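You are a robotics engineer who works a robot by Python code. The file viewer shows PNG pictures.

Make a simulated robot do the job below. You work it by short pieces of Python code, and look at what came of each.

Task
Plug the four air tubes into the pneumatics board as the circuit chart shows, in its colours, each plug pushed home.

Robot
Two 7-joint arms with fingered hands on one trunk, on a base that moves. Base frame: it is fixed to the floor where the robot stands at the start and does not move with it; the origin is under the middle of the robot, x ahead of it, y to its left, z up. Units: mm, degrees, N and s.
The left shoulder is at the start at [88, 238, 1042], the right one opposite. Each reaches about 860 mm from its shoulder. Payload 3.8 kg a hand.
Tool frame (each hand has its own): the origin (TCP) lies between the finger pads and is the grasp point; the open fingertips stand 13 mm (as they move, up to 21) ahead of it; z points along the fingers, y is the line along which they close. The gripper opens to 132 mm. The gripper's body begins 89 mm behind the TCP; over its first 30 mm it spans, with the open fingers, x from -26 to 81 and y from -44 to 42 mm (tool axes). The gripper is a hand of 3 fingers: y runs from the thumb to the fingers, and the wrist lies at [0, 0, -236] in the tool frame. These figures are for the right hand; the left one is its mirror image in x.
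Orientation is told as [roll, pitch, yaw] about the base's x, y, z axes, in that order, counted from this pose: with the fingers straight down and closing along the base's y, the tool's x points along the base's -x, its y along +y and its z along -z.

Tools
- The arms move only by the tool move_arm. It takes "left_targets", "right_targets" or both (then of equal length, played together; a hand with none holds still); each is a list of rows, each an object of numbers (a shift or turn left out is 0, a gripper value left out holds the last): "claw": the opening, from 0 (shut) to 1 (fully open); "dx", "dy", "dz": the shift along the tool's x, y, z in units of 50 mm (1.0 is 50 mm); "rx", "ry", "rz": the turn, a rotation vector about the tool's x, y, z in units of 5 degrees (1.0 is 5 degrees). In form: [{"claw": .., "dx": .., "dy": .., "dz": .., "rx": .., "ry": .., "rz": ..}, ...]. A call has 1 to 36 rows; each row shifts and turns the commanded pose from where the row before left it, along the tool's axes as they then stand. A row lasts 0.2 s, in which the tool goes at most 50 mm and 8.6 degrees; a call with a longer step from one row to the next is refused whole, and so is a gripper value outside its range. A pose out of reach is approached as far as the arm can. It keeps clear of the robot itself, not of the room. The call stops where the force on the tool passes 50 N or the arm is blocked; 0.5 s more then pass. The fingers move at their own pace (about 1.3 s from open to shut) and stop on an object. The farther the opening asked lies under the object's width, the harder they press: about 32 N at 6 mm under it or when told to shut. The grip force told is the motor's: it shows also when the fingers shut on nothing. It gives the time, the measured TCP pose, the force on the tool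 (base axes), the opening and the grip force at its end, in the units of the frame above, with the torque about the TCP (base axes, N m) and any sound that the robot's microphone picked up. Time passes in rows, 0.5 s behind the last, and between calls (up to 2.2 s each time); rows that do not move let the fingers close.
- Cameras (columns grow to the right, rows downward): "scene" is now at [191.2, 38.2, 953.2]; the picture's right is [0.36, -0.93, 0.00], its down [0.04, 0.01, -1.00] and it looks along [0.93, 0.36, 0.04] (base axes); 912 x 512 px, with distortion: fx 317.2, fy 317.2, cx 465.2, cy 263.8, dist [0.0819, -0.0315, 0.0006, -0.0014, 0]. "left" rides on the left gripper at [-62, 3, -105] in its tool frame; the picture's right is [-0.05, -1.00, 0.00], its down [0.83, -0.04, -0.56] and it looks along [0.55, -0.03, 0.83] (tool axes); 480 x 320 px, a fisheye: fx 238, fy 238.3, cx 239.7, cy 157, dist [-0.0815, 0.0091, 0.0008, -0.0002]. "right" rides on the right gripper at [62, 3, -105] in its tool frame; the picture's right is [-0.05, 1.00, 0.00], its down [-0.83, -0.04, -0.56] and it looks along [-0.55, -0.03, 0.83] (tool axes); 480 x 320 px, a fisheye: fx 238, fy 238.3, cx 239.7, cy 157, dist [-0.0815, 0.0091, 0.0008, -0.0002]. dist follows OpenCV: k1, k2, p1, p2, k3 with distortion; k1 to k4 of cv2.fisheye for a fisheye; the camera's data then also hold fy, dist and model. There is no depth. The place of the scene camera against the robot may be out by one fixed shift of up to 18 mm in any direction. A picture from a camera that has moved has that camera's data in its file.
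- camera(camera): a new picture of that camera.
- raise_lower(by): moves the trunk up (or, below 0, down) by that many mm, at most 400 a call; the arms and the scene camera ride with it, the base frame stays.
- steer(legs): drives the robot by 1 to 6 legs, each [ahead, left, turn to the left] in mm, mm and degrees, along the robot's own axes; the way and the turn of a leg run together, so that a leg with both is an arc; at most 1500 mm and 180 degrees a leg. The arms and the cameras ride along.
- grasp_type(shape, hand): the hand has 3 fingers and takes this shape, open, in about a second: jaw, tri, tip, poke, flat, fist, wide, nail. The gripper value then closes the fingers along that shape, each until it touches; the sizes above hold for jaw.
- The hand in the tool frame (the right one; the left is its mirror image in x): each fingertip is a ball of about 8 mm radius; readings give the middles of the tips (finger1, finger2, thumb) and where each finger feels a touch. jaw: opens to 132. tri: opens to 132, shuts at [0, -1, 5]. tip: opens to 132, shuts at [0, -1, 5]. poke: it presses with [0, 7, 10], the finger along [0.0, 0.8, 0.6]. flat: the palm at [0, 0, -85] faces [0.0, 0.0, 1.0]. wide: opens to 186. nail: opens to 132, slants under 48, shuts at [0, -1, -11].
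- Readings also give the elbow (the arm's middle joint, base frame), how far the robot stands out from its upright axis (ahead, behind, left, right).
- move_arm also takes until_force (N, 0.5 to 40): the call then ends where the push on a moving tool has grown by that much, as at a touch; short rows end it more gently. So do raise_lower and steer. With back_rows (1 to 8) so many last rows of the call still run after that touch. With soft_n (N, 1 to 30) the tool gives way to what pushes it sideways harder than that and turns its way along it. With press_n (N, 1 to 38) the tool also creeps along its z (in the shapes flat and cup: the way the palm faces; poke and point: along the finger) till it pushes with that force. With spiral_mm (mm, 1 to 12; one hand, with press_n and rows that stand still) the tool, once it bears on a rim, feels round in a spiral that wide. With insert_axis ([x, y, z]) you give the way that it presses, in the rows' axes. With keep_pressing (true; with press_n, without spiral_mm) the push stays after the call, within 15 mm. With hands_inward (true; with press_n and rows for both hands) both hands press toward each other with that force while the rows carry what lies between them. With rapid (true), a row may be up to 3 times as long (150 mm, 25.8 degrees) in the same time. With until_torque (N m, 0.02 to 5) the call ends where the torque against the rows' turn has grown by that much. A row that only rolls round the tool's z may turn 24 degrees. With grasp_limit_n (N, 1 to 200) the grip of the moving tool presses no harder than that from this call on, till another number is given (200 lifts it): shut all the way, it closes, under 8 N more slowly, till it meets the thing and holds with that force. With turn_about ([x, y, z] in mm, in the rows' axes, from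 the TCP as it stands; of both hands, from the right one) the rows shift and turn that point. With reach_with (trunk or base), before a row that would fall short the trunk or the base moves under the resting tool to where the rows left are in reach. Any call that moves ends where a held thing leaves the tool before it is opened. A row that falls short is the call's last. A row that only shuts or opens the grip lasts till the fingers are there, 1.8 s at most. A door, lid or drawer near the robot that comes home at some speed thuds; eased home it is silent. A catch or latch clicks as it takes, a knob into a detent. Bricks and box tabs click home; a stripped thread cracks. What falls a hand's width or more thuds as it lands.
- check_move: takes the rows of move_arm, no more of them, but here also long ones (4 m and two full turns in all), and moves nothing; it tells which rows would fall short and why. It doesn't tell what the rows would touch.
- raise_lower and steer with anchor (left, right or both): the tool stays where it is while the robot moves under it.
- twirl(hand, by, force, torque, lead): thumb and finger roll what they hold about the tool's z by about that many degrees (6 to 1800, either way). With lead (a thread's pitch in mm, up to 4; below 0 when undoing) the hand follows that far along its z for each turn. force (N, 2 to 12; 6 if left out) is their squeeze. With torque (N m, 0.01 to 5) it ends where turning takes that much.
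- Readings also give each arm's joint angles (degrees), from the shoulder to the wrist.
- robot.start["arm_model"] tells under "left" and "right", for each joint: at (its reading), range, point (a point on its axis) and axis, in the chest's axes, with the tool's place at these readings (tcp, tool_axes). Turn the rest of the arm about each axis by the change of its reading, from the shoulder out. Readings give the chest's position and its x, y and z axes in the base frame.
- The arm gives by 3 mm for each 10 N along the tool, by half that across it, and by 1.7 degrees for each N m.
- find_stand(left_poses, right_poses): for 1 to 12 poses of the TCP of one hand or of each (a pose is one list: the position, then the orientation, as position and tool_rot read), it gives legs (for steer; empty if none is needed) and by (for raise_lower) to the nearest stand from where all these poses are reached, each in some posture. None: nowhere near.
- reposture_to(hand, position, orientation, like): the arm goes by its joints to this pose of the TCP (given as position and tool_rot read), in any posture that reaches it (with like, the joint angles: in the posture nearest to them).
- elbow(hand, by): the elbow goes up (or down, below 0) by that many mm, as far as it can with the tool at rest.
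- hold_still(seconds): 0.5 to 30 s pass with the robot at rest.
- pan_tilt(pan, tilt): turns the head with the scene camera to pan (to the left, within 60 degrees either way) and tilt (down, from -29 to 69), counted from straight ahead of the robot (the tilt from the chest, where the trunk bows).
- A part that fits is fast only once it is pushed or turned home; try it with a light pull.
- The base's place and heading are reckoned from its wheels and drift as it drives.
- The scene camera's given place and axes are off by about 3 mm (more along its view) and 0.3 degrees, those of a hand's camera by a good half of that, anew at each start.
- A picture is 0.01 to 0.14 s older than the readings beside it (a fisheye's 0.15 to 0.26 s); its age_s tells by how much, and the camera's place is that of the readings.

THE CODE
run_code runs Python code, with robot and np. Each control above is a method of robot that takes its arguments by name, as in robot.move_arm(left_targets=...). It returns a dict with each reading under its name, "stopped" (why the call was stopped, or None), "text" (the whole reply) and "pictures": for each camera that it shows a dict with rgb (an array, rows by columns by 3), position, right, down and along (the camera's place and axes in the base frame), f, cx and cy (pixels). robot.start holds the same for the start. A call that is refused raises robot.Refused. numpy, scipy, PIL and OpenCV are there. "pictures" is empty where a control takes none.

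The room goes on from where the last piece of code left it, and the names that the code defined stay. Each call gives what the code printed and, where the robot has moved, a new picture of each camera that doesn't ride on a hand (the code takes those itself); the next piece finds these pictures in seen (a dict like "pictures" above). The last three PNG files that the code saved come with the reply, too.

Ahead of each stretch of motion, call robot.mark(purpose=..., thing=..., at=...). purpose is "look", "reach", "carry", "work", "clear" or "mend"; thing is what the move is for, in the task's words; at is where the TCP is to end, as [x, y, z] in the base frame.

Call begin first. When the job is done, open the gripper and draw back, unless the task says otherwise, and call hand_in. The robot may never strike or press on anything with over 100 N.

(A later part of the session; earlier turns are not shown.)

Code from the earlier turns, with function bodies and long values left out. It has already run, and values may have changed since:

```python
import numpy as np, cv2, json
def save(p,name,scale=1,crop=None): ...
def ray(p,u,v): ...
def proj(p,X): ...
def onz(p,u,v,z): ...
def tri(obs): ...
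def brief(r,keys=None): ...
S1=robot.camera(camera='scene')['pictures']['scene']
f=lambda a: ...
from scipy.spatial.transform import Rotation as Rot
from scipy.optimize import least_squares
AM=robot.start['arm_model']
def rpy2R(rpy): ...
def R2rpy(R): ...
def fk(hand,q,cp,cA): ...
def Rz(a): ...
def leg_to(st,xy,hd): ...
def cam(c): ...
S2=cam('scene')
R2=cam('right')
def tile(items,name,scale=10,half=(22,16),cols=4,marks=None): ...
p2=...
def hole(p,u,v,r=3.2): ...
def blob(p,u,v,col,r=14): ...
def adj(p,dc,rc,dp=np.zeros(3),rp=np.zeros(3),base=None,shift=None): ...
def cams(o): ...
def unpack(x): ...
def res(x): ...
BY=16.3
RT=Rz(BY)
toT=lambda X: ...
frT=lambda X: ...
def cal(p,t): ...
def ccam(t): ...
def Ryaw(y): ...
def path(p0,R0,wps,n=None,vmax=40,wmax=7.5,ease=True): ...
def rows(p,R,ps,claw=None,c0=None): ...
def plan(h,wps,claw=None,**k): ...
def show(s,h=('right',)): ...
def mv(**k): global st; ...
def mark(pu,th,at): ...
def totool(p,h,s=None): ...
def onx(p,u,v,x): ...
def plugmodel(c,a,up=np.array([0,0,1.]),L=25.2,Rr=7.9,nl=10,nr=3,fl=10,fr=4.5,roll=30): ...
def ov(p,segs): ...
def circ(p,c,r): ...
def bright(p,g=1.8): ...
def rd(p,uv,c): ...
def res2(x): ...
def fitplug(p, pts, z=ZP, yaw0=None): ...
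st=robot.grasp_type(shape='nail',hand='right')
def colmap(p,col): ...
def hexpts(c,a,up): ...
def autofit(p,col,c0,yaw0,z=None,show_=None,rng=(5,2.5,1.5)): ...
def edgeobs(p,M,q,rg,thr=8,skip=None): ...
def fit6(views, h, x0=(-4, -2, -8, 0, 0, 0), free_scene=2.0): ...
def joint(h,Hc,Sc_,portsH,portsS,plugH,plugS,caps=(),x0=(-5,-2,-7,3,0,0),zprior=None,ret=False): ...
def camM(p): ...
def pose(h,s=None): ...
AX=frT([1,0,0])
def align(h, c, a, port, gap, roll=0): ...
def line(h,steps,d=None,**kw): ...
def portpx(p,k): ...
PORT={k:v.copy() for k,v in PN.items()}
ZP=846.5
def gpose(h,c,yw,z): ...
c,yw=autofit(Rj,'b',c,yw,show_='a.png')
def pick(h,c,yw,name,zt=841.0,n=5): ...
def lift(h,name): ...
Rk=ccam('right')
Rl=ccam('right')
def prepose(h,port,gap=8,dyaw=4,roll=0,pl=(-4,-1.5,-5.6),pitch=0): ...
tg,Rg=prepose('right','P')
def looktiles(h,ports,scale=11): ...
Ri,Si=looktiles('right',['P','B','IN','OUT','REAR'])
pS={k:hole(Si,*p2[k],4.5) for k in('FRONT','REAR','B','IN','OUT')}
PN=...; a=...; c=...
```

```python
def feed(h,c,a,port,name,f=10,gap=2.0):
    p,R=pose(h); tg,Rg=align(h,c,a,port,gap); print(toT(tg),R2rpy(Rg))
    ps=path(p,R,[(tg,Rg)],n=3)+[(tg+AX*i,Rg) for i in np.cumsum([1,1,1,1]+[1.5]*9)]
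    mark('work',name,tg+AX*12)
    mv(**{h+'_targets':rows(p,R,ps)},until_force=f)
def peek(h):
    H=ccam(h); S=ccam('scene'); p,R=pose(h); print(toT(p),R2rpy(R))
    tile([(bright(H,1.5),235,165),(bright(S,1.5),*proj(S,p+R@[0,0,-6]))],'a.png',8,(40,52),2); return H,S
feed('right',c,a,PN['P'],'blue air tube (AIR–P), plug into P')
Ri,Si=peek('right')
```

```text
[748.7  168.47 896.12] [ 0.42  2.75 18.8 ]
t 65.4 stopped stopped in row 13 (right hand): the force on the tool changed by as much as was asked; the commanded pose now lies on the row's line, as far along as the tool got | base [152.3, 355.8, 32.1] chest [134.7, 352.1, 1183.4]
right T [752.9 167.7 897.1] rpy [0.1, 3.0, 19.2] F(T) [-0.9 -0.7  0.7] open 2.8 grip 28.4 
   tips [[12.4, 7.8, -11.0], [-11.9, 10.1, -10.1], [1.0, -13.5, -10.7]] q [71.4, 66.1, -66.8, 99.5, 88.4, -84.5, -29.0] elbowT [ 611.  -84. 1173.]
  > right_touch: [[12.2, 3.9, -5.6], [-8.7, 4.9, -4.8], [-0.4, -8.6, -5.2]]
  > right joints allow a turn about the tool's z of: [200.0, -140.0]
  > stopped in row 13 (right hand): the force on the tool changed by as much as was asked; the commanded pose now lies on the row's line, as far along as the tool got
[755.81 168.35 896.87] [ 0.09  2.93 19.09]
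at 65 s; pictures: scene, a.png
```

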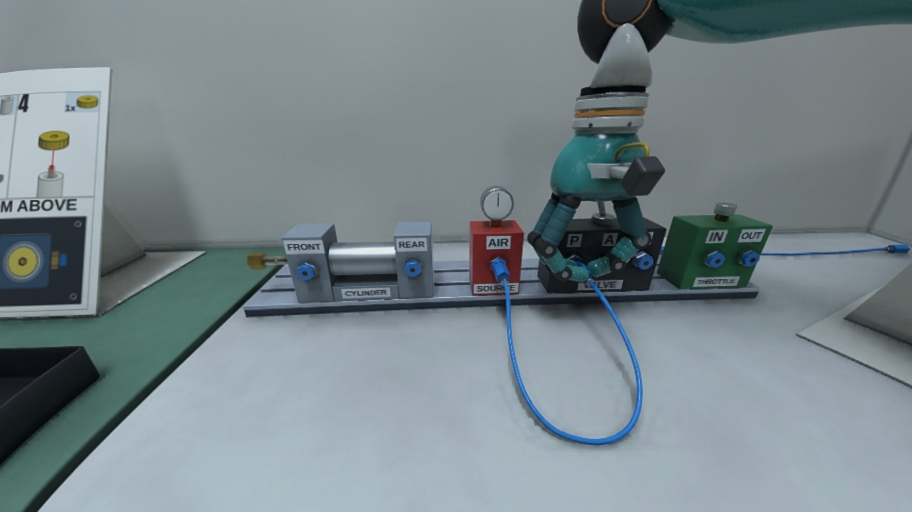

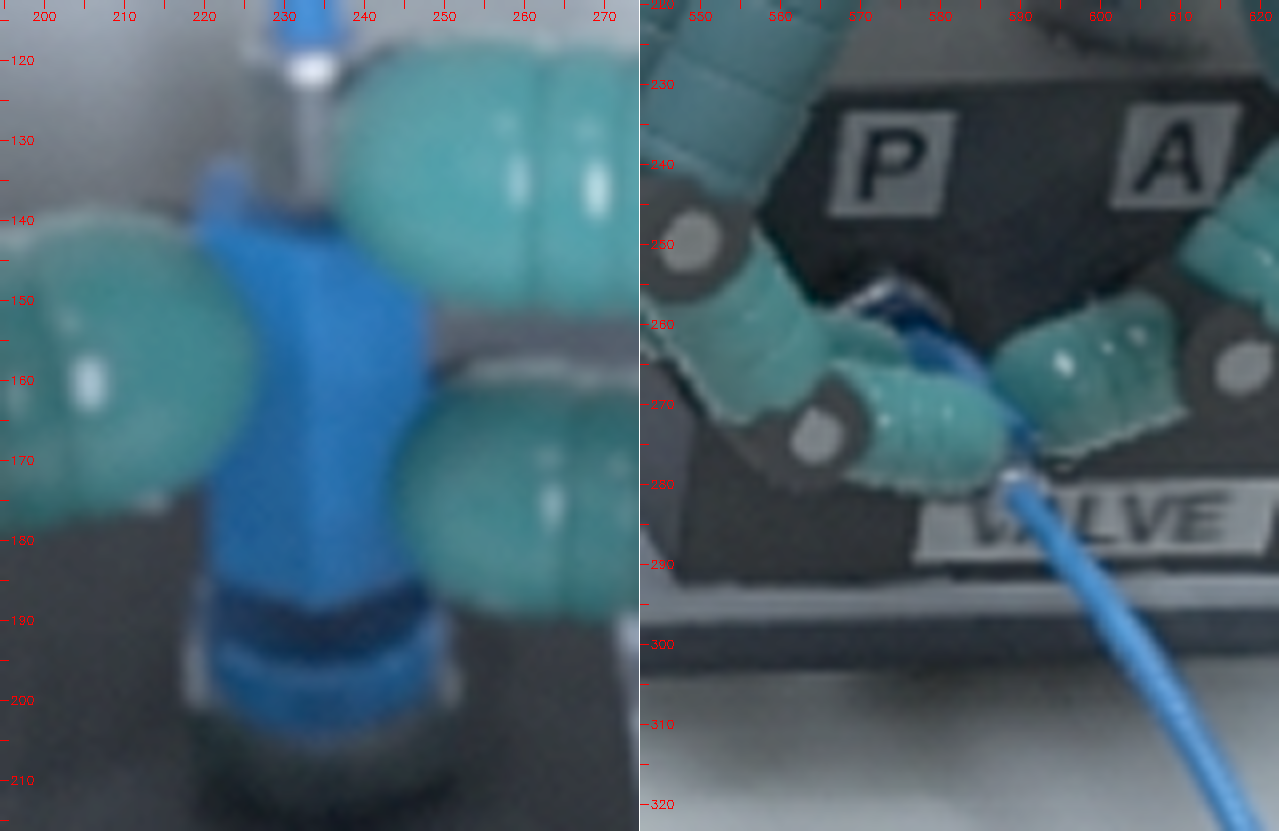

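```python
def home(h,name,f=22):
    p,R=pose(h); mark('work',name,p+AX*5)
    s=mv(**{h+'_targets':line(h,[2]*4+[1.2]*10)},until_force=f)
    return 'snap' in s['text']
def pull(h,name):
    p,R=pose(h); mark('work',name+', pull test',p-AX*1)
    F=toT(st[h+'_wrist_force'])[0]; d=3.0-0.5*min(F,0)
    mv(**{h+'_targets':line(h,[-d*.4,-d*.35,-d*.25,0,0,0])}); return d
if home('right','blue air tube (AIR–P), plug into P'): pull('right','blue air tube (AIR–P) at P')
Ri,Si=peek('right')
```

```text
t 68.4 stopped stopped in row 12 (right hand): the force on the tool changed by as much as was asked; the commanded pose now lies on the row's line, as far along as the tool got | base [152.4, 355.8, 32.1] chest [134.5, 351.1, 1183.3]
right T [757.5 168.4 896.4] rpy [0.4, 3.2, 19.0] F(T) [-4.3 -2.1  2.9] open 2.8 grip 27.8 
   tips [[12.4, 7.8, -11.0], [-11.9, 10.1, -10.1], [0.1, -14.1, -10.9]] q [71.3, 65.6, -66.5, 97.9, 88.7, -84.7, -30.2] elbowT [ 611.  -83. 1170.]
  > right_touch: [[13.0, 2.8, -5.7], [-8.7, 4.6, -6.1], [-0.5, -8.7, -4.5]]
  > right joints allow a turn about the tool's z of: [200.0, -140.0]
  > heard: snap
  > stopped in row 12 (right hand): the force on the tool changed by as much as was asked; the commanded pose now lies on the row's line, as far along as the tool got
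t 69.6 stopped None | base [152.2, 355.8, 32.1] chest [136.1, 351.9, 1182.8]
right T [757.3 168.2 896.4] rpy [0.5, 2.6, 18.9] F(T) [ 6.1 -0.3  2. ] open 2.8 grip 28.1 
   tips [[12.4, 7.8, -11.0], [-11.9, 10.1, -10.1], [0.1, -14.1, -10.9]] q [71.1, 66.1, -66.3, 99.0, 88.2, -84.3, -29.3] elbowT [ 610.  -85. 1171.]
  > left_mean force: [-0.03, 0.29, 0.09]
  > right_mean force: [6.0, 1.13, 1.57]
  > right_touch: [[13.1, 3.3, -5.0], [-9.2, 5.4, -6.7], [-1.2, -7.6, -4.0]]
  > right joints allow a turn about the tool's z of: [200.0, -140.0]
[759.05 167.38 896.88] [ 0.42  2.59 18.77]
at 70 s; pictures: scene, a.png
```

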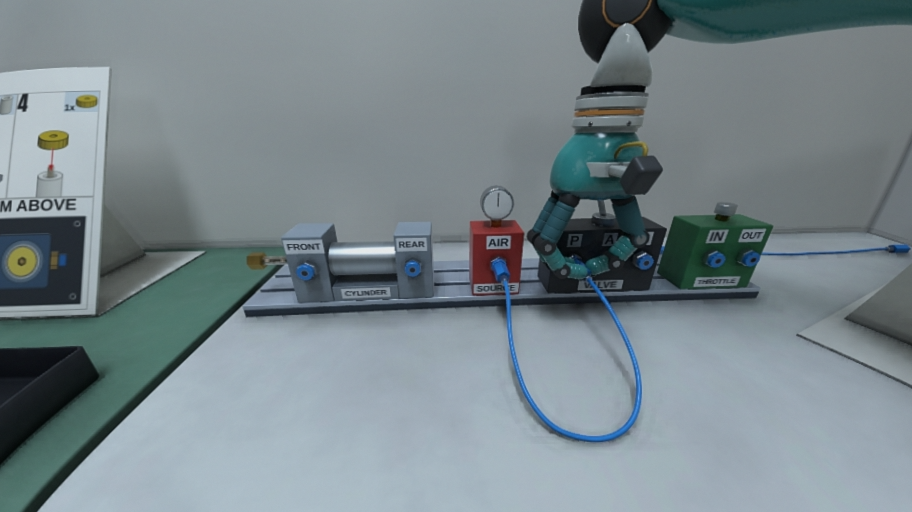

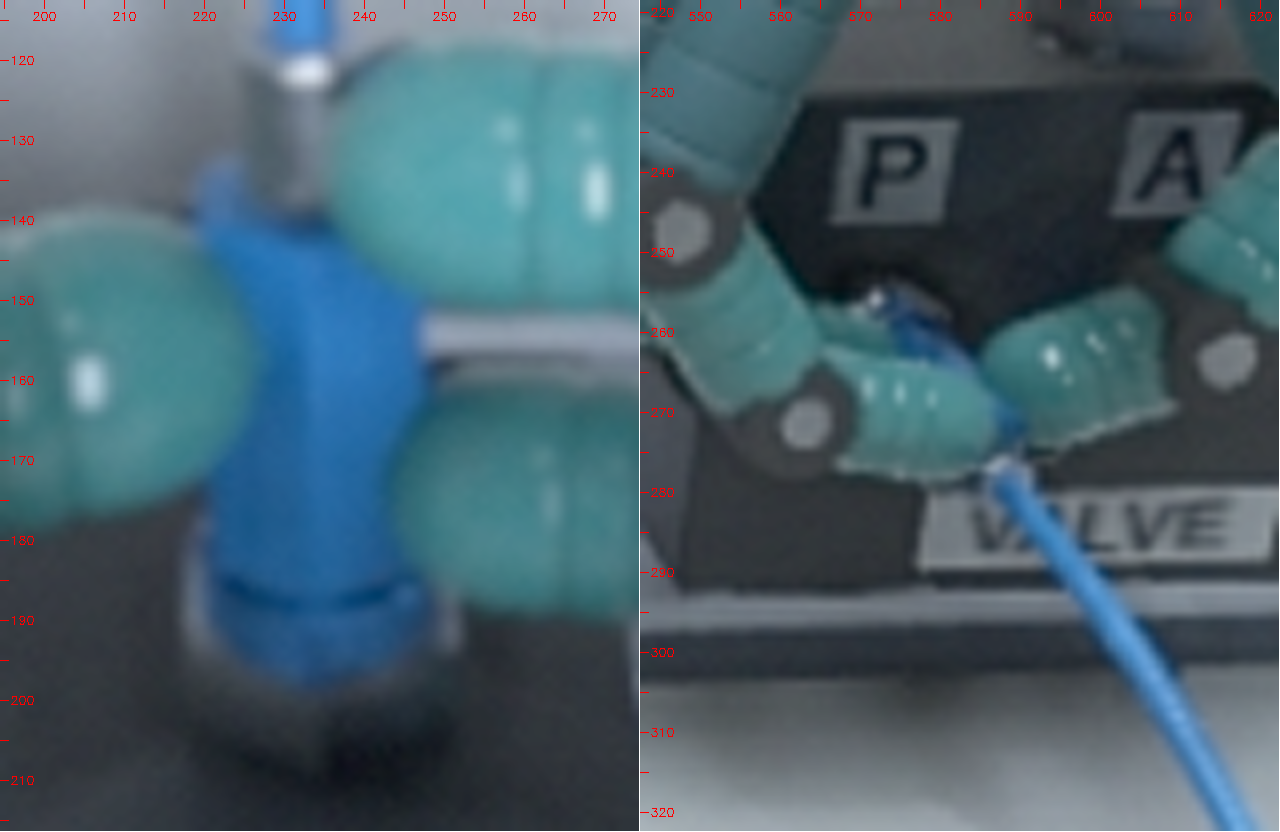

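```python
ZT=839.5
S2c=cal(S2,'scene'); R2c=cal(R2,'right')
tile([(bright(R2,1.3),60,155)],'a.png',9,(60,40),1); tile([(bright(S2,1.3),780,270)],'b.png',5,(132,70),1)
for n,uv in [('wall',(600,236)),('wall',(800,233)),('wallcorner',(868,231)),('plate back L',(265,263)),('plate back',(450,260)),('plate right back',(745,268)),('plate fr top',(759,287)),('chart base',(798,333)),('chart base',(870,293)),('strut',(845,317)),('tube',(770,253)),('tube',(830,251.5)),('tube',(885,248))]:
    print(n,toT(onz(S2c,*uv,ZT+(12 if 'plate' in n else 2 if 'tube' in n else 0))))
print('B2L',toT(onz(R2c,72.7,167,ZP)),toT(onz(R2c,68,164.7,ZP)),toT(onz(R2c,77,169,ZP)),toT(onz(R2c,58,160.5,ZT+2)),toT(onz(R2c,35,151,ZT+2)))
p_,R_,pts=fk('right',st['right_joint angles'],st['chest position'],st['chest axes']); print(toT(pts))
```

```text
wall [1024.67   12.84  839.5 ]
wall [1011.07 -373.97  839.5 ]
wallcorner [1013.16 -520.93  839.5 ]
plate back L [913.56 589.26 851.5 ]
plate back [905.7  312.46 851.5 ]
plate right back [ 848.89 -115.08  851.5 ]
plate fr top [795.03 -85.55 851.5 ]
chart base [716.74 -60.96 839.5 ]
chart base [ 790.27 -240.49  839.5 ]
strut [ 741.52 -145.5   839.5 ]
tube [ 919.01 -224.02  841.5 ]
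tube [ 918.32 -328.49  841.5 ]
tube [ 926.43 -443.24  841.5 ]
B2L [936.93 -56.76 846.5 ] [932.97 -77.6  846.5 ] [940.16 -38.2  846.5 ] [ 932.48 -130.99  841.5 ] [ 921.86 -262.93  841.5 ]
[[ 295.55  137.51 1180.31]
 [ 333.15   80.61 1191.03]
 [ 411.3    23.88 1185.35]
 [ 610.78  -84.48 1168.63]
 [ 679.21  -13.24 1155.45]
 [ 768.88  166.78 1132.32]
 [ 766.25  167.16 1077.41]]
at 70 s; pictures: a.png, b.png
```

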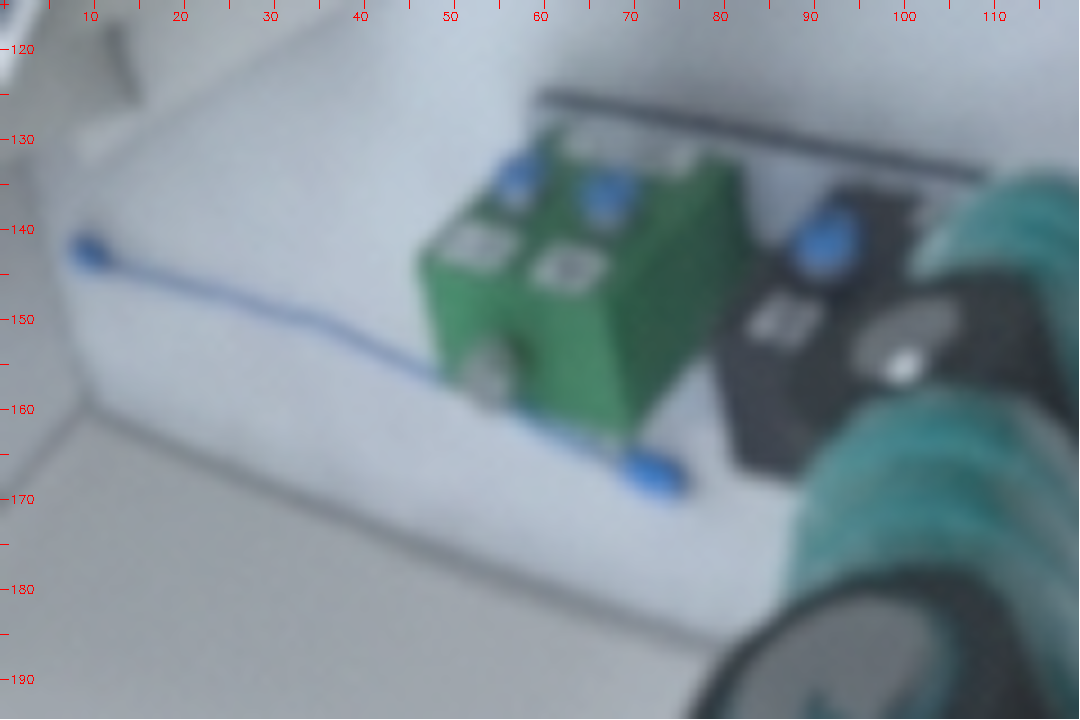

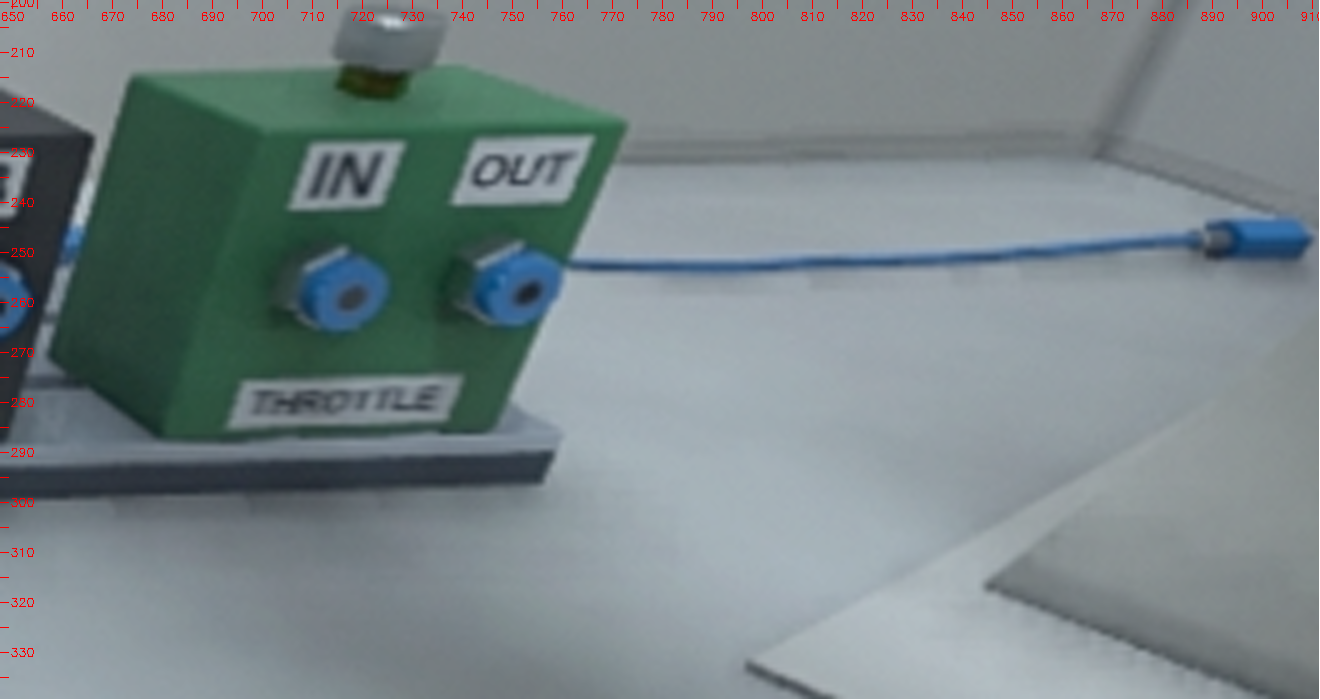

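```python
CH=dict(tl=np.array([678,-78,1105.]),tr=np.array([845,-472,1105.]),bl=np.array([544,-136,840.]))
def segd(a,b,c,d):
    t=np.linspace(0,1,60)[:,None]; A=a+(b-a)*t; B=c+(d-c)*t
    return np.linalg.norm(A[:,None]-B[None],axis=2).min()
def clearance(h='right',q=None,s=None):
    s=s or st; p_,R_,pts=fk(h,q if q is not None else s[h+'_joint angles'],s['chest position'],s['chest axes']); T=toT(pts); tcp=toT(p_)
    segs=[(T[1],T[3]),(T[3],T[5]),(T[5],T[5]+(tcp-T[5])*0.62)]
    d=[min(segd(a,b,CH['tl'],CH['tr']),segd(a,b,CH['tl'],CH['bl'])) for a,b in segs]
    return np.round(d),T[1].round(),T[3].round(),T[5].round()
print(clearance())
def release(h,name,d=3,claw=0.2):
    p,R=pose(h); mark('clear',name,p+[0,0,30]-AX*10)
    mv(**{h+'_targets':line(h,[d])+[dict(claw=claw)]})
release('right','blue air tube (AIR–P)')
p,R=pose('right'); tg=frT([760,60,1040])
mark('reach','blue air tube (A–IN)',tg)
mv(right_targets=plan('right',[(p+[0,0,35]-AX*10,R),(frT([742,140,1000]),None),(tg,Ryaw(BY+35))],vmax=40)); print(clearance())
```

```text
(array([ 93.,  79., 261.]), array([ 333.,   81., 1191.]), array([ 611.,  -84., 1169.]), array([ 769.,  167., 1132.]))
t 71.3 stopped None | base [152.2, 355.8, 32.1] chest [135.6, 351.8, 1182.8]
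right T [756.9 167.5 896.3] rpy [0.5, 3.1, 19.0] F(T) [-0.1  0.4 -0.1] open 26.9 grip 0.2 
   tips [[12.0, 20.8, -11.0], [-12.0, 21.0, -11.1], [0.1, -22.7, -11.6]] q [71.2, 65.8, -66.3, 98.5, 88.4, -84.5, -29.7] elbowT [ 612.  -82. 1170.]
  > right joints allow a turn about the tool's z of: [200.0, -140.0]
t 73.3 stopped None | base [152.2, 355.8, 32.1] chest [136.6, 351.1, 1183.1]
right T [ 758.9   59.4 1041.1] rpy [0.1, 0.0, 51.5] F(T) [ 0.5 -0.6  0.7] open 27.2 grip 0.1 
   tips [[12.0, 20.8, -11.0], [-12.0, 21.0, -11.1], [0.1, -22.7, -11.6]] q [76.5, 86.2, -57.4, 102.3, 100.2, -95.1, -74.3] elbowT [ 548. -153. 1245.]
  > right joints allow a turn about the tool's z of: [240.0, -90.0]
(array([203., 159., 161.]), array([ 334.,   80., 1193.]), array([ 552., -153., 1246.]), array([ 761.,   58., 1278.]))
at 73 s; pictures: scene
```

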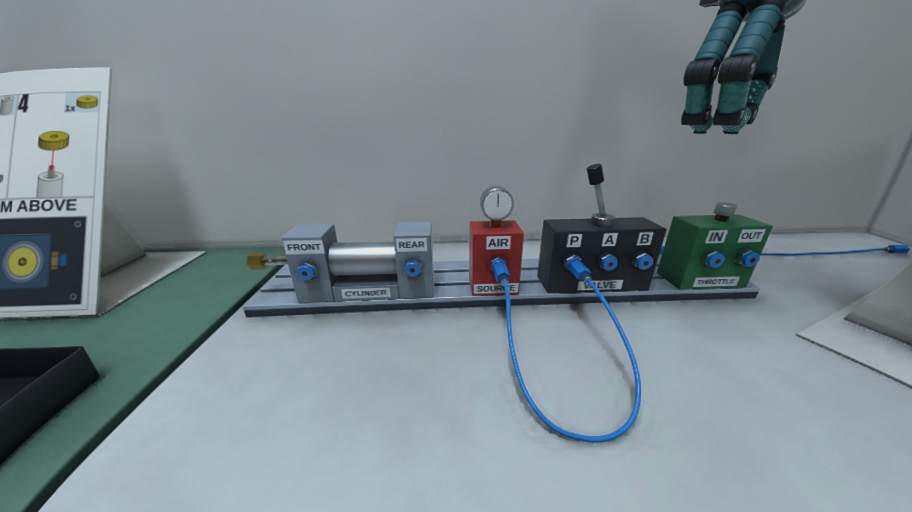

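```python
tg=frT([915,-105,1000])
mark('reach','blue air tube (A–IN)',tg)
st=robot.steer(legs=[[0,0,14]],anchor='right'); show(st); print(clearance())
st=robot.pan_tilt(pan=-45,tilt=20)
rw=plan('right',[(frT([860,-40,1035]),None),(tg,Ryaw(BY-92))],vmax=40)
print(len(rw),robot.check_move(right_targets=rw)['text'])
p,R=pose('right'); print(robot.check_move(right_targets=rows(p,R,path(p,R,[(frT([860,-40,1035]),None),(tg,Ryaw(BY-92)),(frT([933,-118,837]),Ryaw(BY-92))])))['text'])
```

```text
t 75.8 stopped None | base [146.9, 362.3, 45.2] chest [137.9, 347.6, 1183.2]
right T [ 756.7   53.7 1041.5] rpy [-0.1, -0.1, 50.6] F(T) [ 0.7 -0.8 -0.1] open 27.2 grip 0.1 
   tips [[12.0, 20.8, -11.0], [-12.0, 21.0, -11.1], [0.1, -22.7, -11.6]] q [65.5, 112.8, -58.0, 113.8, 109.0, -83.5, -75.2] elbowT [ 542. -152. 1301.]
(array([243., 187., 154.]), array([ 381.,  105., 1190.]), array([ 541., -154., 1301.]), array([ 756.,   53., 1277.]))
19 every row is in reach
right fingertips at the last pose, as now bent (base frame): [[924.0, 173.0, 1012.0], [930.0, 150.0, 1012.0], [884.0, 151.0, 1013.0]]
every row is in reach
right fingertips at the last pose, as now bent (base frame): [[945.0, 166.0, 848.0], [951.0, 142.0, 848.0], [905.0, 143.0, 849.0]]
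at 77 s; pictures: scene
```

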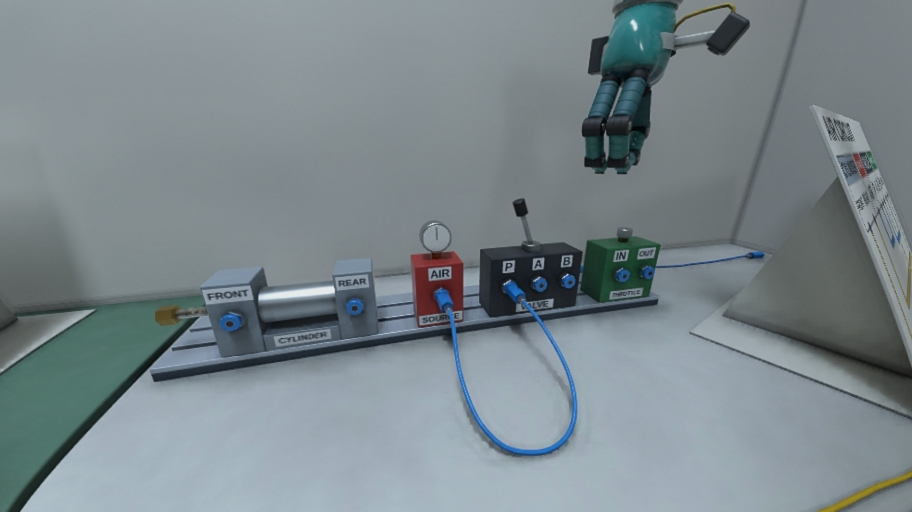

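```python
mv(right_targets=rw); print(clearance())
Rm=ccam('right'); Sm=ccam('scene'); save(Rm,'r.png',3)
def relocal(S,ks,upd=True,r=3.5):
    global PORT,BY,RT,AX,CH
    c0=np.mean(list(PORT.values()),0); ob={}
    for k in ks:
        u=proj(S,PORT[k]); im=S['rgb'].astype(float); b=cv2.GaussianBlur(im[...,2]-im[...,0],(0,0),1.0)
        ys,xs=np.mgrid[int(u[1])-14:int(u[1])+15,int(u[0])-14:int(u[0])+15]; m=(b[ys,xs]>45); cu,cv_=xs[m].mean(),ys[m].mean()
        g=cv2.GaussianBlur(im[...,2],(0,0),1.0)[ys,xs]+1e3*(np.hypot(xs-cu,ys-cv_)>4); i=g.argmin()
        ob[k]=hole(S,xs.flat[i],ys.flat[i],r)
    f_=lambda x,X:c0+Rz(x[2])@(X-c0)+[x[0],x[1],x[3]]
    s=least_squares(lambda x:np.r_[np.concatenate([proj(S,f_(x,PORT[k]))-ob[k] for k in ks]),x[3]/2],np.zeros(4))
    print('drift T',toT(np.r_[s.x[:2],s.x[3]]),'yaw %.2f'%s.x[2],'res',s.fun.round(1))
    if upd:
        x=s.x.copy(); x[3]=0; chb={k:f_(x,frT(v)) for k,v in CH.items()}
        PORT={k:f_(x,v) for k,v in PORT.items()}; BY+=x[2]; RT=Rz(BY); AX=frT([1,0,0]); CH={k:toT(v) for k,v in chb.items()}
        print('BY',BY,{k:toT(v).round(1) for k,v in PORT.items()},CH)
relocal(Sm,['FRONT','REAR','A','B','IN','OUT'])
print('corner ray',proj(Sm,frT(CH['tl'])))
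```

```text
t 81.4 stopped None | base [146.9, 362.2, 45.3] chest [138.4, 348.4, 1181.9]
right T [ 913.4 -105.  1001.3] rpy [-0.1, 0.0, -75.9] F(T) [ 1.6 -0.2 -0.6] open 27.2 grip 0.0 
   tips [[12.0, 20.8, -11.0], [-12.0, 21.0, -11.1], [0.1, -22.7, -11.6]] q [64.4, 95.1, -63.4, 56.6, 103.7, -88.1, 9.2] elbowT [ 617. -112. 1241.]
  > right joints allow a turn about the tool's z of: [160.0, -180.0]
(array([153., 134., 206.]), array([ 381.,  105., 1188.]), array([ 614., -113., 1240.]), array([ 913., -105., 1237.]))
drift T [ 0.18 -2.98 -0.06] yaw -0.24 res [ 0.1  0.  -0.1  0.   0.   0.1  0.  -0.1 -0.   0.   0.  -0.1 -0. ]
BY 16.05642749475921 {'FRONT': array([779.4, 475.6, 900.7]), 'REAR': array([779.3, 358.8, 900.7]), 'AIR': array([779.1, 258.2, 900.7]), 'P': array([779.1, 167.8, 900.7]), 'A': array([779. , 125.6, 900.7]), 'B': array([779.1,  83.4, 900.7]), 'IN': array([778.9,  -1.7, 900.7]), 'OUT': array([779. , -43.9, 900.7])} {'tl': array([ 677.44,  -77.67, 1105.  ]), 'tr': array([ 844.44, -471.67, 1105.  ]), 'bl': array([ 543.44, -135.67,  840.  ])}
corner ray [815.29 102.17]
at 81 s; pictures: scene, r.png
```

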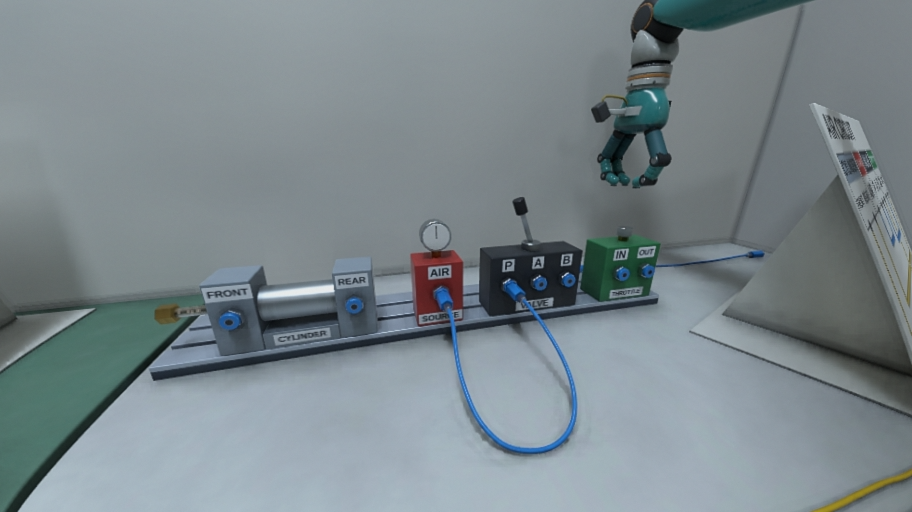

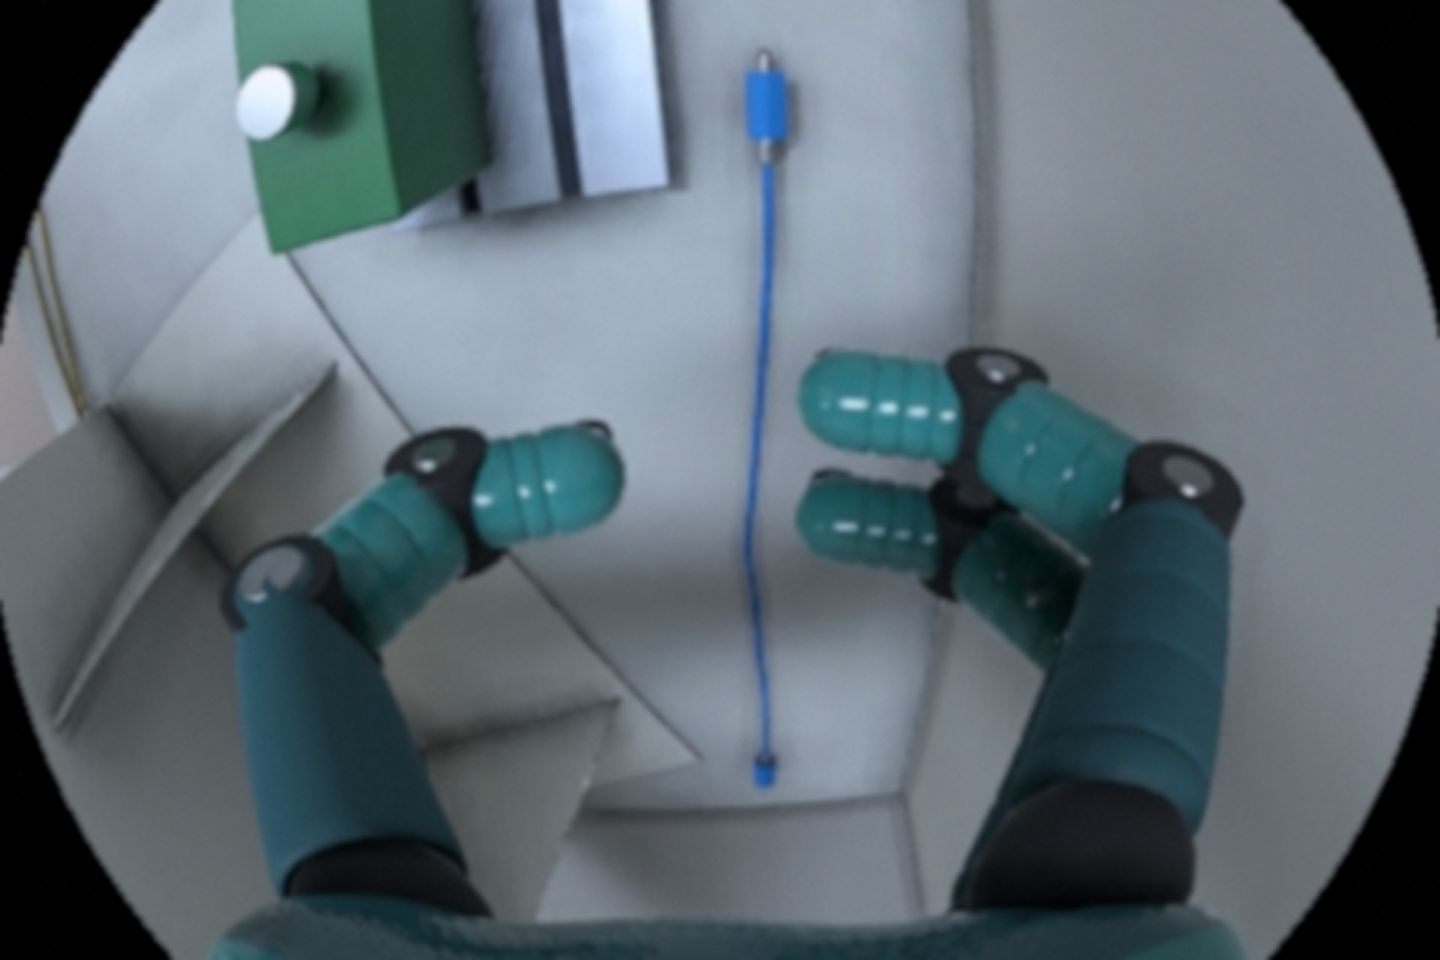

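```python
f3=lambda u,v:(u/3-.33,v/3-.33)
for n,uv,z in [('plug',(767,106),ZP),('nozzle',(765,52),ZP),('ferrule end',(767,162),ZP),('tube',(768,220),ZT+3),('tube',(767,280),ZT+2),('tube',(762,380),ZT+2),('tube',(749,540),ZT+2),('far plug',(765,772),ZP),('plate corner top',(668,187),ZT+12),('plate edge top',(655,20),ZT+12),('plate corner foot',(686,188),ZT),('wall',(972,100),ZT),('wall',(974,260),ZT),('chart base',(702,758),ZT),('chart base',(290,255),ZT),('thr back',(490,165),ZT+12)]:
    print(n,toT(onz(Rm,*f3(*uv),z)))
print('corner',toT(tri([(Sm,812,103.5),(adj(cal(S1,'scene'),np.zeros(3),np.zeros(3)),530,134)])[0]))
def ik(h,p,R,q0,s=None,elbow_z=None):
    s=s or st; rg=np.array(AM[h]['range'])
    def rs(q):
        a,B,pts=fk(h,q,s['chest position'],s['chest axes']); r=list(a-p)+list(200*Rot.from_matrix(B@R.T).as_rotvec())+list(0.01*(q-q0))
        if elbow_z is not None: r.append(0.2*(pts[3][2]-elbow_z))
        return r
    z=least_squares(rs,np.clip(q0,rg[:,0]+.01,rg[:,1]-.01),bounds=(rg[:,0],rg[:,1])); return z.x,np.abs(z.fun[:6]).max()
q0=np.array(st['right_joint angles'])
for ez in (1130,1160,1190,1220,1250):
    q,e=ik('right',frT([933,-118,837]),Ryaw(BY-90),q0,elbow_z=ez); print(ez,q.round(),round(e,1),clearance(q=q))
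```

```text
plug [936.96 -57.65 846.5 ]
nozzle [937.89 -36.45 846.5 ]
ferrule end [935.37 -79.41 846.5 ]
tube [ 934.36 -103.11  842.5 ]
tube [ 932.45 -127.92  841.5 ]
tube [ 927.81 -171.57  841.5 ]
tube [ 917.08 -255.74  841.5 ]
far plug [ 916.44 -458.9   846.5 ]
plate corner top [899.07 -85.13 851.5 ]
plate edge top [900.82 -20.43 851.5 ]
plate corner foot [904.69 -88.4  839.5 ]
wall [1017.09  -54.94  839.5 ]
wall [1018.02 -122.76  839.5 ]
chart base [ 874.53 -447.15  839.5 ]
chart base [724.16 -84.12 839.5 ]
thr back [834.17 -66.18 851.5 ]
corner [ 674.97  -69.88 1103.71]
1130 [ 45.  75. -43.  36.  90. -79.  -3.] 0.0 (array([ 43.,  18., 222.]), array([ 378.,  103., 1183.]), array([ 642.,  -76., 1130.]), array([ 933., -118., 1073.]))
1160 [ 57.  79. -77.  37. 114. -71.  -4.] 0.0 (array([ 62.,  44., 222.]), array([ 380.,  106., 1186.]), array([ 651.,  -70., 1160.]), array([ 933., -118., 1073.]))
1190 [  76.   77. -125.   37.  148.  -62.  -12.] 0.1 (array([ 91.,  76., 222.]), array([ 382.,  109., 1191.]), array([ 667.,  -44., 1189.]), array([ 933., -118., 1073.]))
1220 [  83.   75. -145.   39.  164.  -59.  -17.] 1.6 (array([108.,  91., 220.]), array([ 382.,  110., 1194.]), array([ 674.,  -30., 1202.]), array([ 930., -117., 1074.]))
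1250 [  85.   75. -147.   41.  164.  -57.  -17.] 3.3 (array([114.,  95., 217.]), array([ 382.,  110., 1194.]), array([ 673.,  -31., 1209.]), array([ 927., -115., 1075.]))
at 81 s; pictures: none, as the robot has not moved
```

```python
CH['tl']=np.array([675,-72,1105.])
g=frT([933.4,-116,838]); Rg=Ryaw(BY-93)
mark('reach','blue air tube (A–IN)',g)
st=robot.elbow(hand='right',by=85); show(st); print(clearance())
mv(right_targets=plan('right',[(frT([930,-114,925]),Rg)],vmax=30,claw=0.13)); print(clearance())
```

```text
t 83.7 stopped None | base [146.9, 362.3, 45.3] chest [138.7, 348.8, 1181.6]
right T [ 914.4 -101.2 1001.6] rpy [-0.1, 0.1, -75.8] F(T) [-0.6 -0.4 -0.2] open 27.2 grip 0.1 
   tips [[12.0, 20.8, -11.0], [-12.0, 21.0, -11.1], [0.1, -22.7, -11.6]] q [115.5, 91.7, -141.2, 55.9, 130.8, -73.6, 1.5] elbowT [ 628.  -76. 1303.]
  > right hand out of reach, approached as far as the arm can: row 1
(array([203., 179., 208.]), array([ 381.,  113., 1204.]), array([ 623.,  -78., 1303.]), array([ 914., -102., 1237.]))
t 85.1 stopped None | base [147.0, 362.3, 45.3] chest [137.2, 346.7, 1185.2]
right T [ 932.1 -113.5  926. ] rpy [0.1, -0.1, -76.8] F(T) [0.6 0.2 0.7] open 15.7 grip 0.1 
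   tips [[12.5, 15.7, -11.3], [-11.9, 15.8, -10.9], [-0.1, -16.3, -12.2]] q [86.9, 85.6, -120.7, 45.1, 133.6, -69.5, -2.5] elbowT [ 647.  -67. 1246.]
  > right joints allow a turn about the tool's z of: [180.0, -170.0]
(array([144., 127., 219.]), array([ 381.,  109., 1199.]), array([ 648.,  -67., 1247.]), array([ 931., -115., 1162.]))
at 85 s; pictures: scene
```

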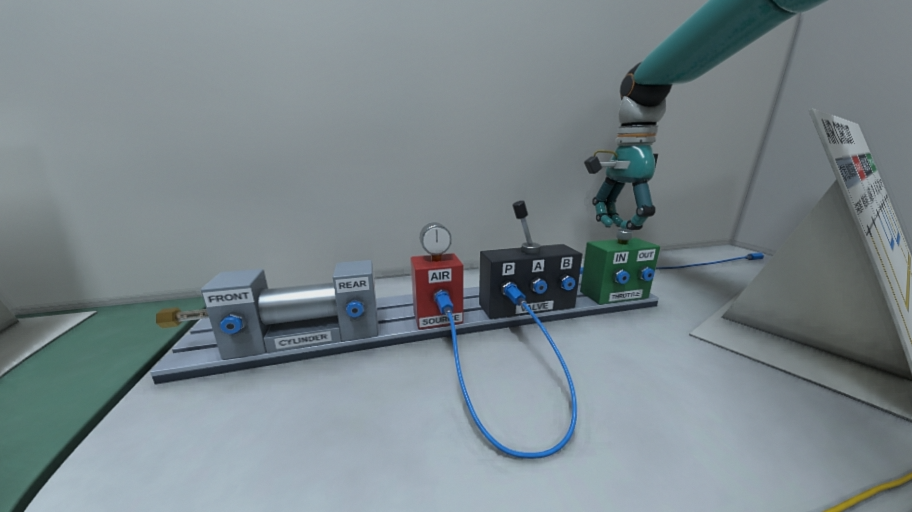

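```python
def tubepts(p,rows_,col,u0,z):
    M=colmap(p,col); out=[]
    for v in rows_:
        w=np.clip(M[v-1:v+2,u0-18:u0+19].mean(0)-25,0,None); u=(w*np.arange(u0-18,u0+19)).sum()/w.sum(); out.append(onz(p,u,v,z))
    return np.array(out)
Rm=ccam('right'); q=tubepts(Rm,range(60,125,10),'b',240,ZT+2.5); print(toT(q))
k=np.polyfit(toT(q)[:,1],toT(q)[:,0],1); g=frT([np.polyval(k,-116),-116,865]); Rg=Ryaw(BY-90-np.degrees(np.arctan(k[0]))); print(toT(g),R2rpy(Rg))
g=g-Rg@[0,-0.8,0]
mv(right_targets=plan('right',[(g,Rg)],vmax=30)); print(clearance())
Rm=ccam('right'); save(Rm,'r.png',2)
```

```text
[[ 936.71  -86.59  842.  ]
 [ 936.36  -95.14  842.  ]
 [ 935.95 -103.79  842.  ]
 [ 935.43 -112.57  842.  ]
 [ 934.85 -121.54  842.  ]
 [ 933.94 -130.7   842.  ]
 [ 932.9  -140.15  842.  ]]
[ 934.95 -116.    865.  ] [  0.     0.   -77.94]
t 86.5 stopped None | base [146.9, 362.3, 45.3] chest [137.5, 347.1, 1184.9]
right T [ 934.1 -114.5  863.2] rpy [0.1, 0.4, -77.8] F(T) [-0.9  0.7  0.2] open 15.7 grip 0.1 
   tips [[12.5, 15.7, -11.3], [-11.9, 15.8, -10.9], [-0.1, -16.3, -12.2]] q [75.7, 80.0, -116.5, 39.1, 139.0, -65.2, -4.8] elbowT [ 657.  -54. 1206.]
  > right joints allow a turn about the tool's z of: [180.0, -170.0]
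(array([102.,  88., 222.]), array([ 381.,  108., 1195.]), array([ 661.,  -55., 1205.]), array([ 934., -115., 1100.]))
at 87 s; pictures: scene, r.png
```

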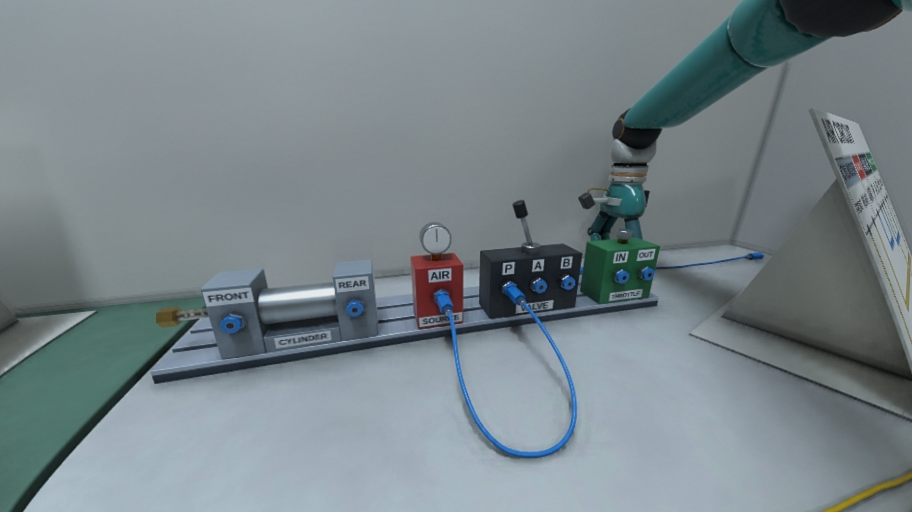

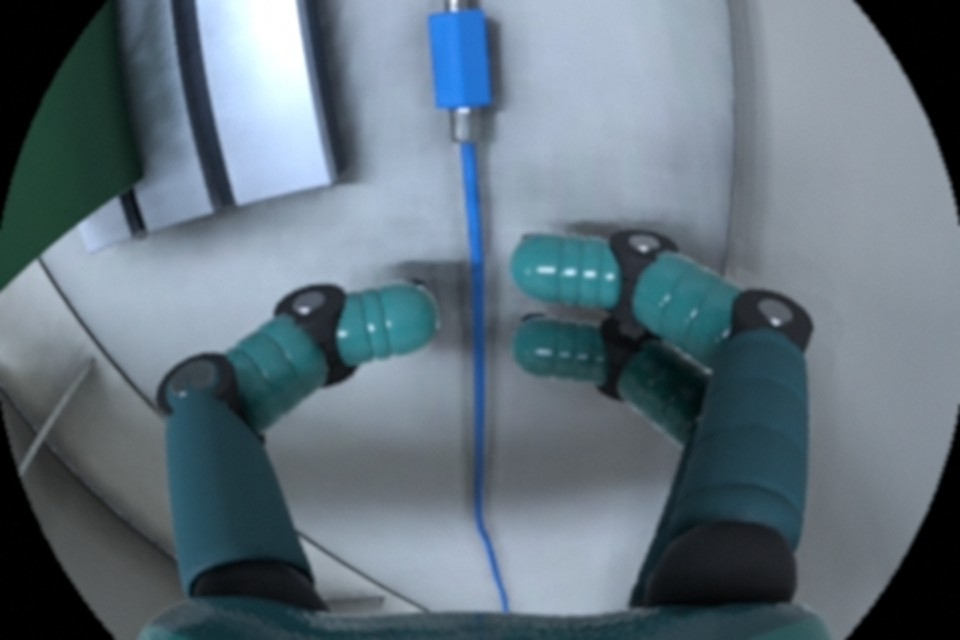

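```python
p,R=pose('right')
mv(right_targets=rows(p,R,path(p,R,[(np.r_[p[:2],841.5],Ryaw(R2rpy(R)[2]))],n=3))); print(clearance())
mv(right_targets=[dict()]*4,press_n=3); print(clearance())
mv(right_targets=[dict(claw=0.0),dict(),dict(),dict()],press_n=3,grasp_limit_n=5); print(clearance())
Rk=ccam('right')
mark('carry','blue air tube (A–IN)',p+[0,0,10])
mv(right_targets=[dict(dz=-d/50) for d in (3,6,8,8,6)]); print(clearance())
Rl=ccam('right')
tile([(bright(Rk,1.4),235,120),(bright(Rl,1.4),235,120)],'a.png',4,(90,110),2)
```

```text
t 87.4 stopped None | base [146.9, 362.3, 45.3] chest [137.6, 347.1, 1184.9]
right T [ 932.5 -115.2  842. ] rpy [0.1, -0.3, -77.9] F(T) [-0.5  0.6 -0.1] open 15.6 grip 0.0 
   tips [[12.5, 15.7, -11.3], [-11.9, 15.8, -10.9], [-0.1, -16.3, -12.2]] q [72.2, 77.7, -115.2, 36.5, 139.9, -64.1, -5.6] elbowT [ 663.  -52. 1187.]
  > right joints allow a turn about the tool's z of: [180.0, -170.0]
(array([ 87.,  74., 223.]), array([ 381.,  107., 1194.]), array([ 664.,  -50., 1189.]), array([ 934., -115., 1079.]))
t 88.5 stopped None | base [147.0, 362.3, 45.3] chest [137.6, 347.1, 1184.9]
right T [ 934.  -114.8  838.1] rpy [0.0, -0.3, -77.9] F(T) [ 0.1 -0.4  0.2] open 15.7 grip 0.0 
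   tips [[12.5, 15.7, -11.3], [-11.9, 15.8, -10.9], [-0.1, -16.3, -12.2]] q [71.3, 77.2, -114.8, 35.9, 140.2, -63.9, -5.9] elbowT [ 666.  -49. 1186.]
  > left_mean force: [0.06, -0.26, 0.23]
  > right_mean force: [-0.05, -0.08, 0.07]
  > right joints allow a turn about the tool's z of: [180.0, -170.0]
(array([ 84.,  71., 224.]), array([ 380.,  107., 1194.]), array([ 664.,  -49., 1185.]), array([ 934., -115., 1074.]))
t 90.7 stopped None | base [146.9, 362.3, 45.3] chest [137.1, 347.1, 1184.9]
right T [ 933.9 -114.7  838.4] rpy [0.1, -0.2, -77.9] F(T) [0.3 0.2 2.1] open 0.0 grip 5.6 
   tips [[12.1, 5.4, -10.1], [-12.1, 4.0, -9.8], [0.0, -8.4, -10.7]] q [71.2, 77.1, -114.6, 35.8, 140.1, -63.9, -5.9] elbowT [ 666.  -49. 1186.]
  > left_mean force: [-0.1, 0.21, -0.24]
  > right_mean force: [-0.18, 0.2, 3.07]
  > right_touch: [[11.4, 5.3, -1.5], -, [0.5, -6.5, -2.2]]
  > right joints allow a turn about the tool's z of: [180.0, -170.0]
(array([ 84.,  71., 224.]), array([ 380.,  107., 1194.]), array([ 664.,  -49., 1185.]), array([ 934., -114., 1074.]))
t 92.9 stopped None | base [147.0, 362.3, 45.3] chest [137.5, 347.0, 1184.9]
right T [ 933.3 -114.4  868.5] rpy [0.5, 0.2, -77.9] F(T) [ 0.5  0.2 -0.7] open 0.0 grip 4.7 
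   tips [[12.1, 5.4, -10.1], [-12.1, 4.0, -9.8], [0.0, -8.4, -10.7]] q [75.8, 81.5, -114.4, 41.2, 136.2, -64.8, -3.5] elbowT [ 657.  -62. 1209.]
  > right joints allow a turn about the tool's z of: [180.0, -170.0]
(array([107.,  90., 219.]), array([ 381.,  108., 1195.]), array([ 657.,  -60., 1210.]), array([ 932., -116., 1105.]))
at 93 s; pictures: scene, a.png
```

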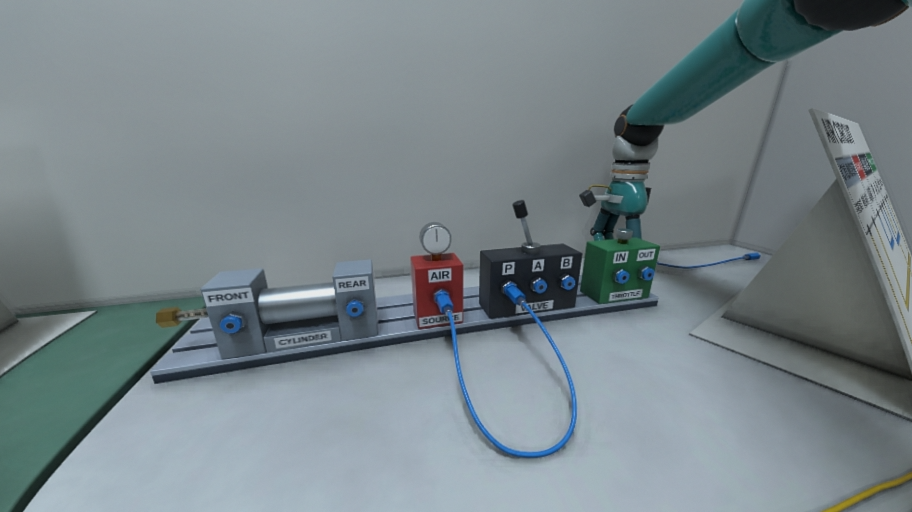

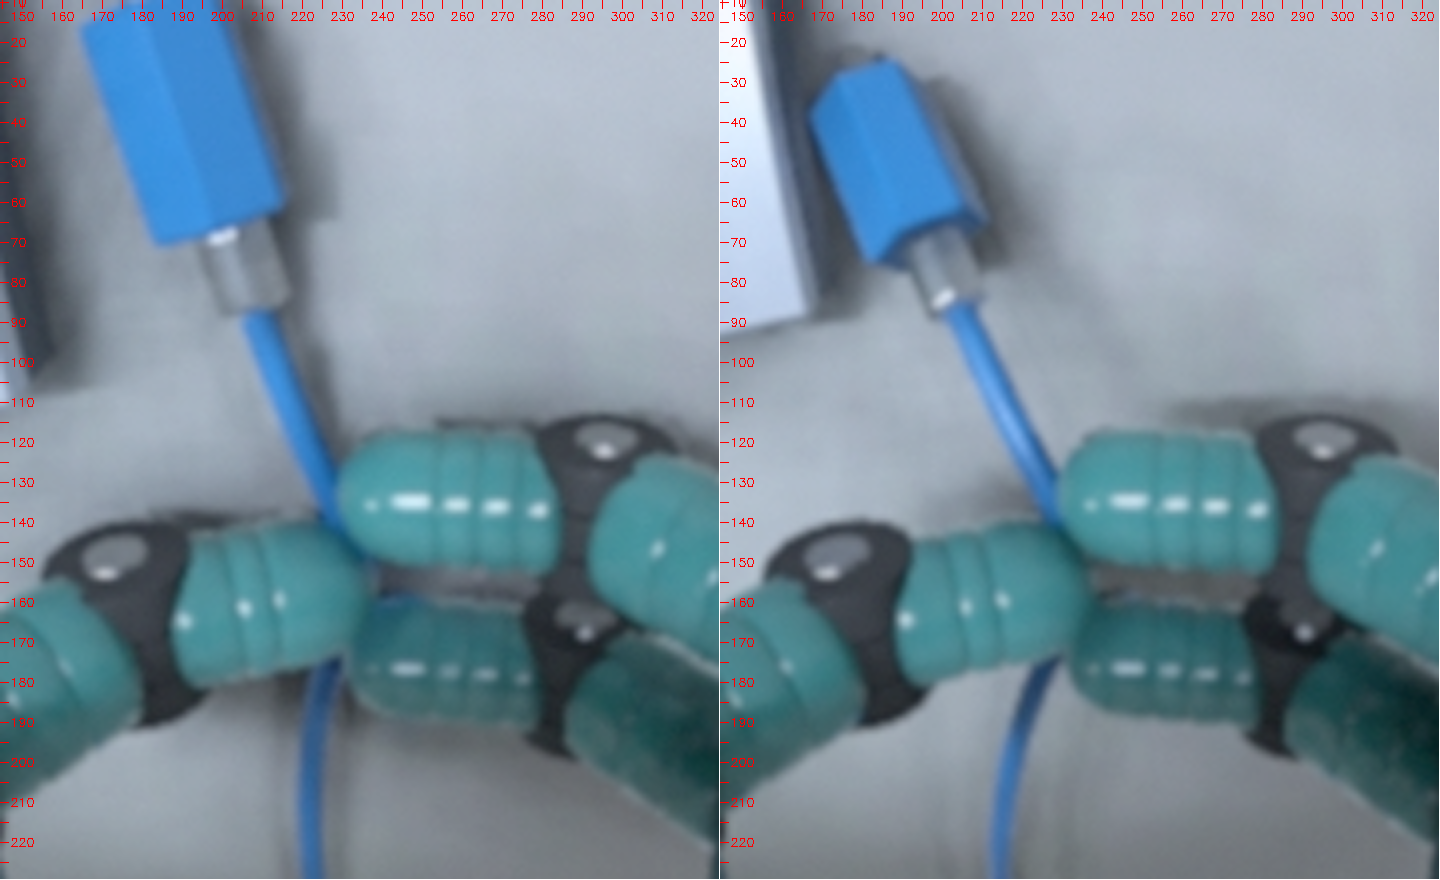

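```python
p,R=pose('right')
Ry=lambda a: Rot.from_rotvec(frT([0,1,0])*np.radians(a)).as_matrix()
tg=frT([915,-100,1080])
mark('carry','blue air tube (A–IN)',tg)
mv(right_targets=plan('right',[(frT([930,-114,960]),R),(tg,Ry(-5)@R)],vmax=25)); print(clearance())
Rl=ccam('right'); save(Rl,'r.png',2)
```

```text
t 96.3 stopped None | base [146.9, 362.3, 45.3] chest [137.3, 346.9, 1185.1]
right T [ 916.9  -97.3 1077.8] rpy [5.5, 0.3, -77.8] F(T) [-0.5  0.1 -1.3] open 0.0 grip 5.1 
   tips [[12.1, 5.4, -10.1], [-12.1, 4.0, -9.8], [0.0, -8.4, -10.7]] q [108.6, 99.8, -110.3, 60.4, 110.5, -84.7, 11.5] elbowT [ 595. -107. 1302.]
  > right joints allow a turn about the tool's z of: [160.0, -180.0]
(array([214., 201., 214.]), array([ 379.,  111., 1206.]), array([ 595., -110., 1303.]), array([ 894.,  -98., 1314.]))
at 96 s; pictures: scene, r.png
```

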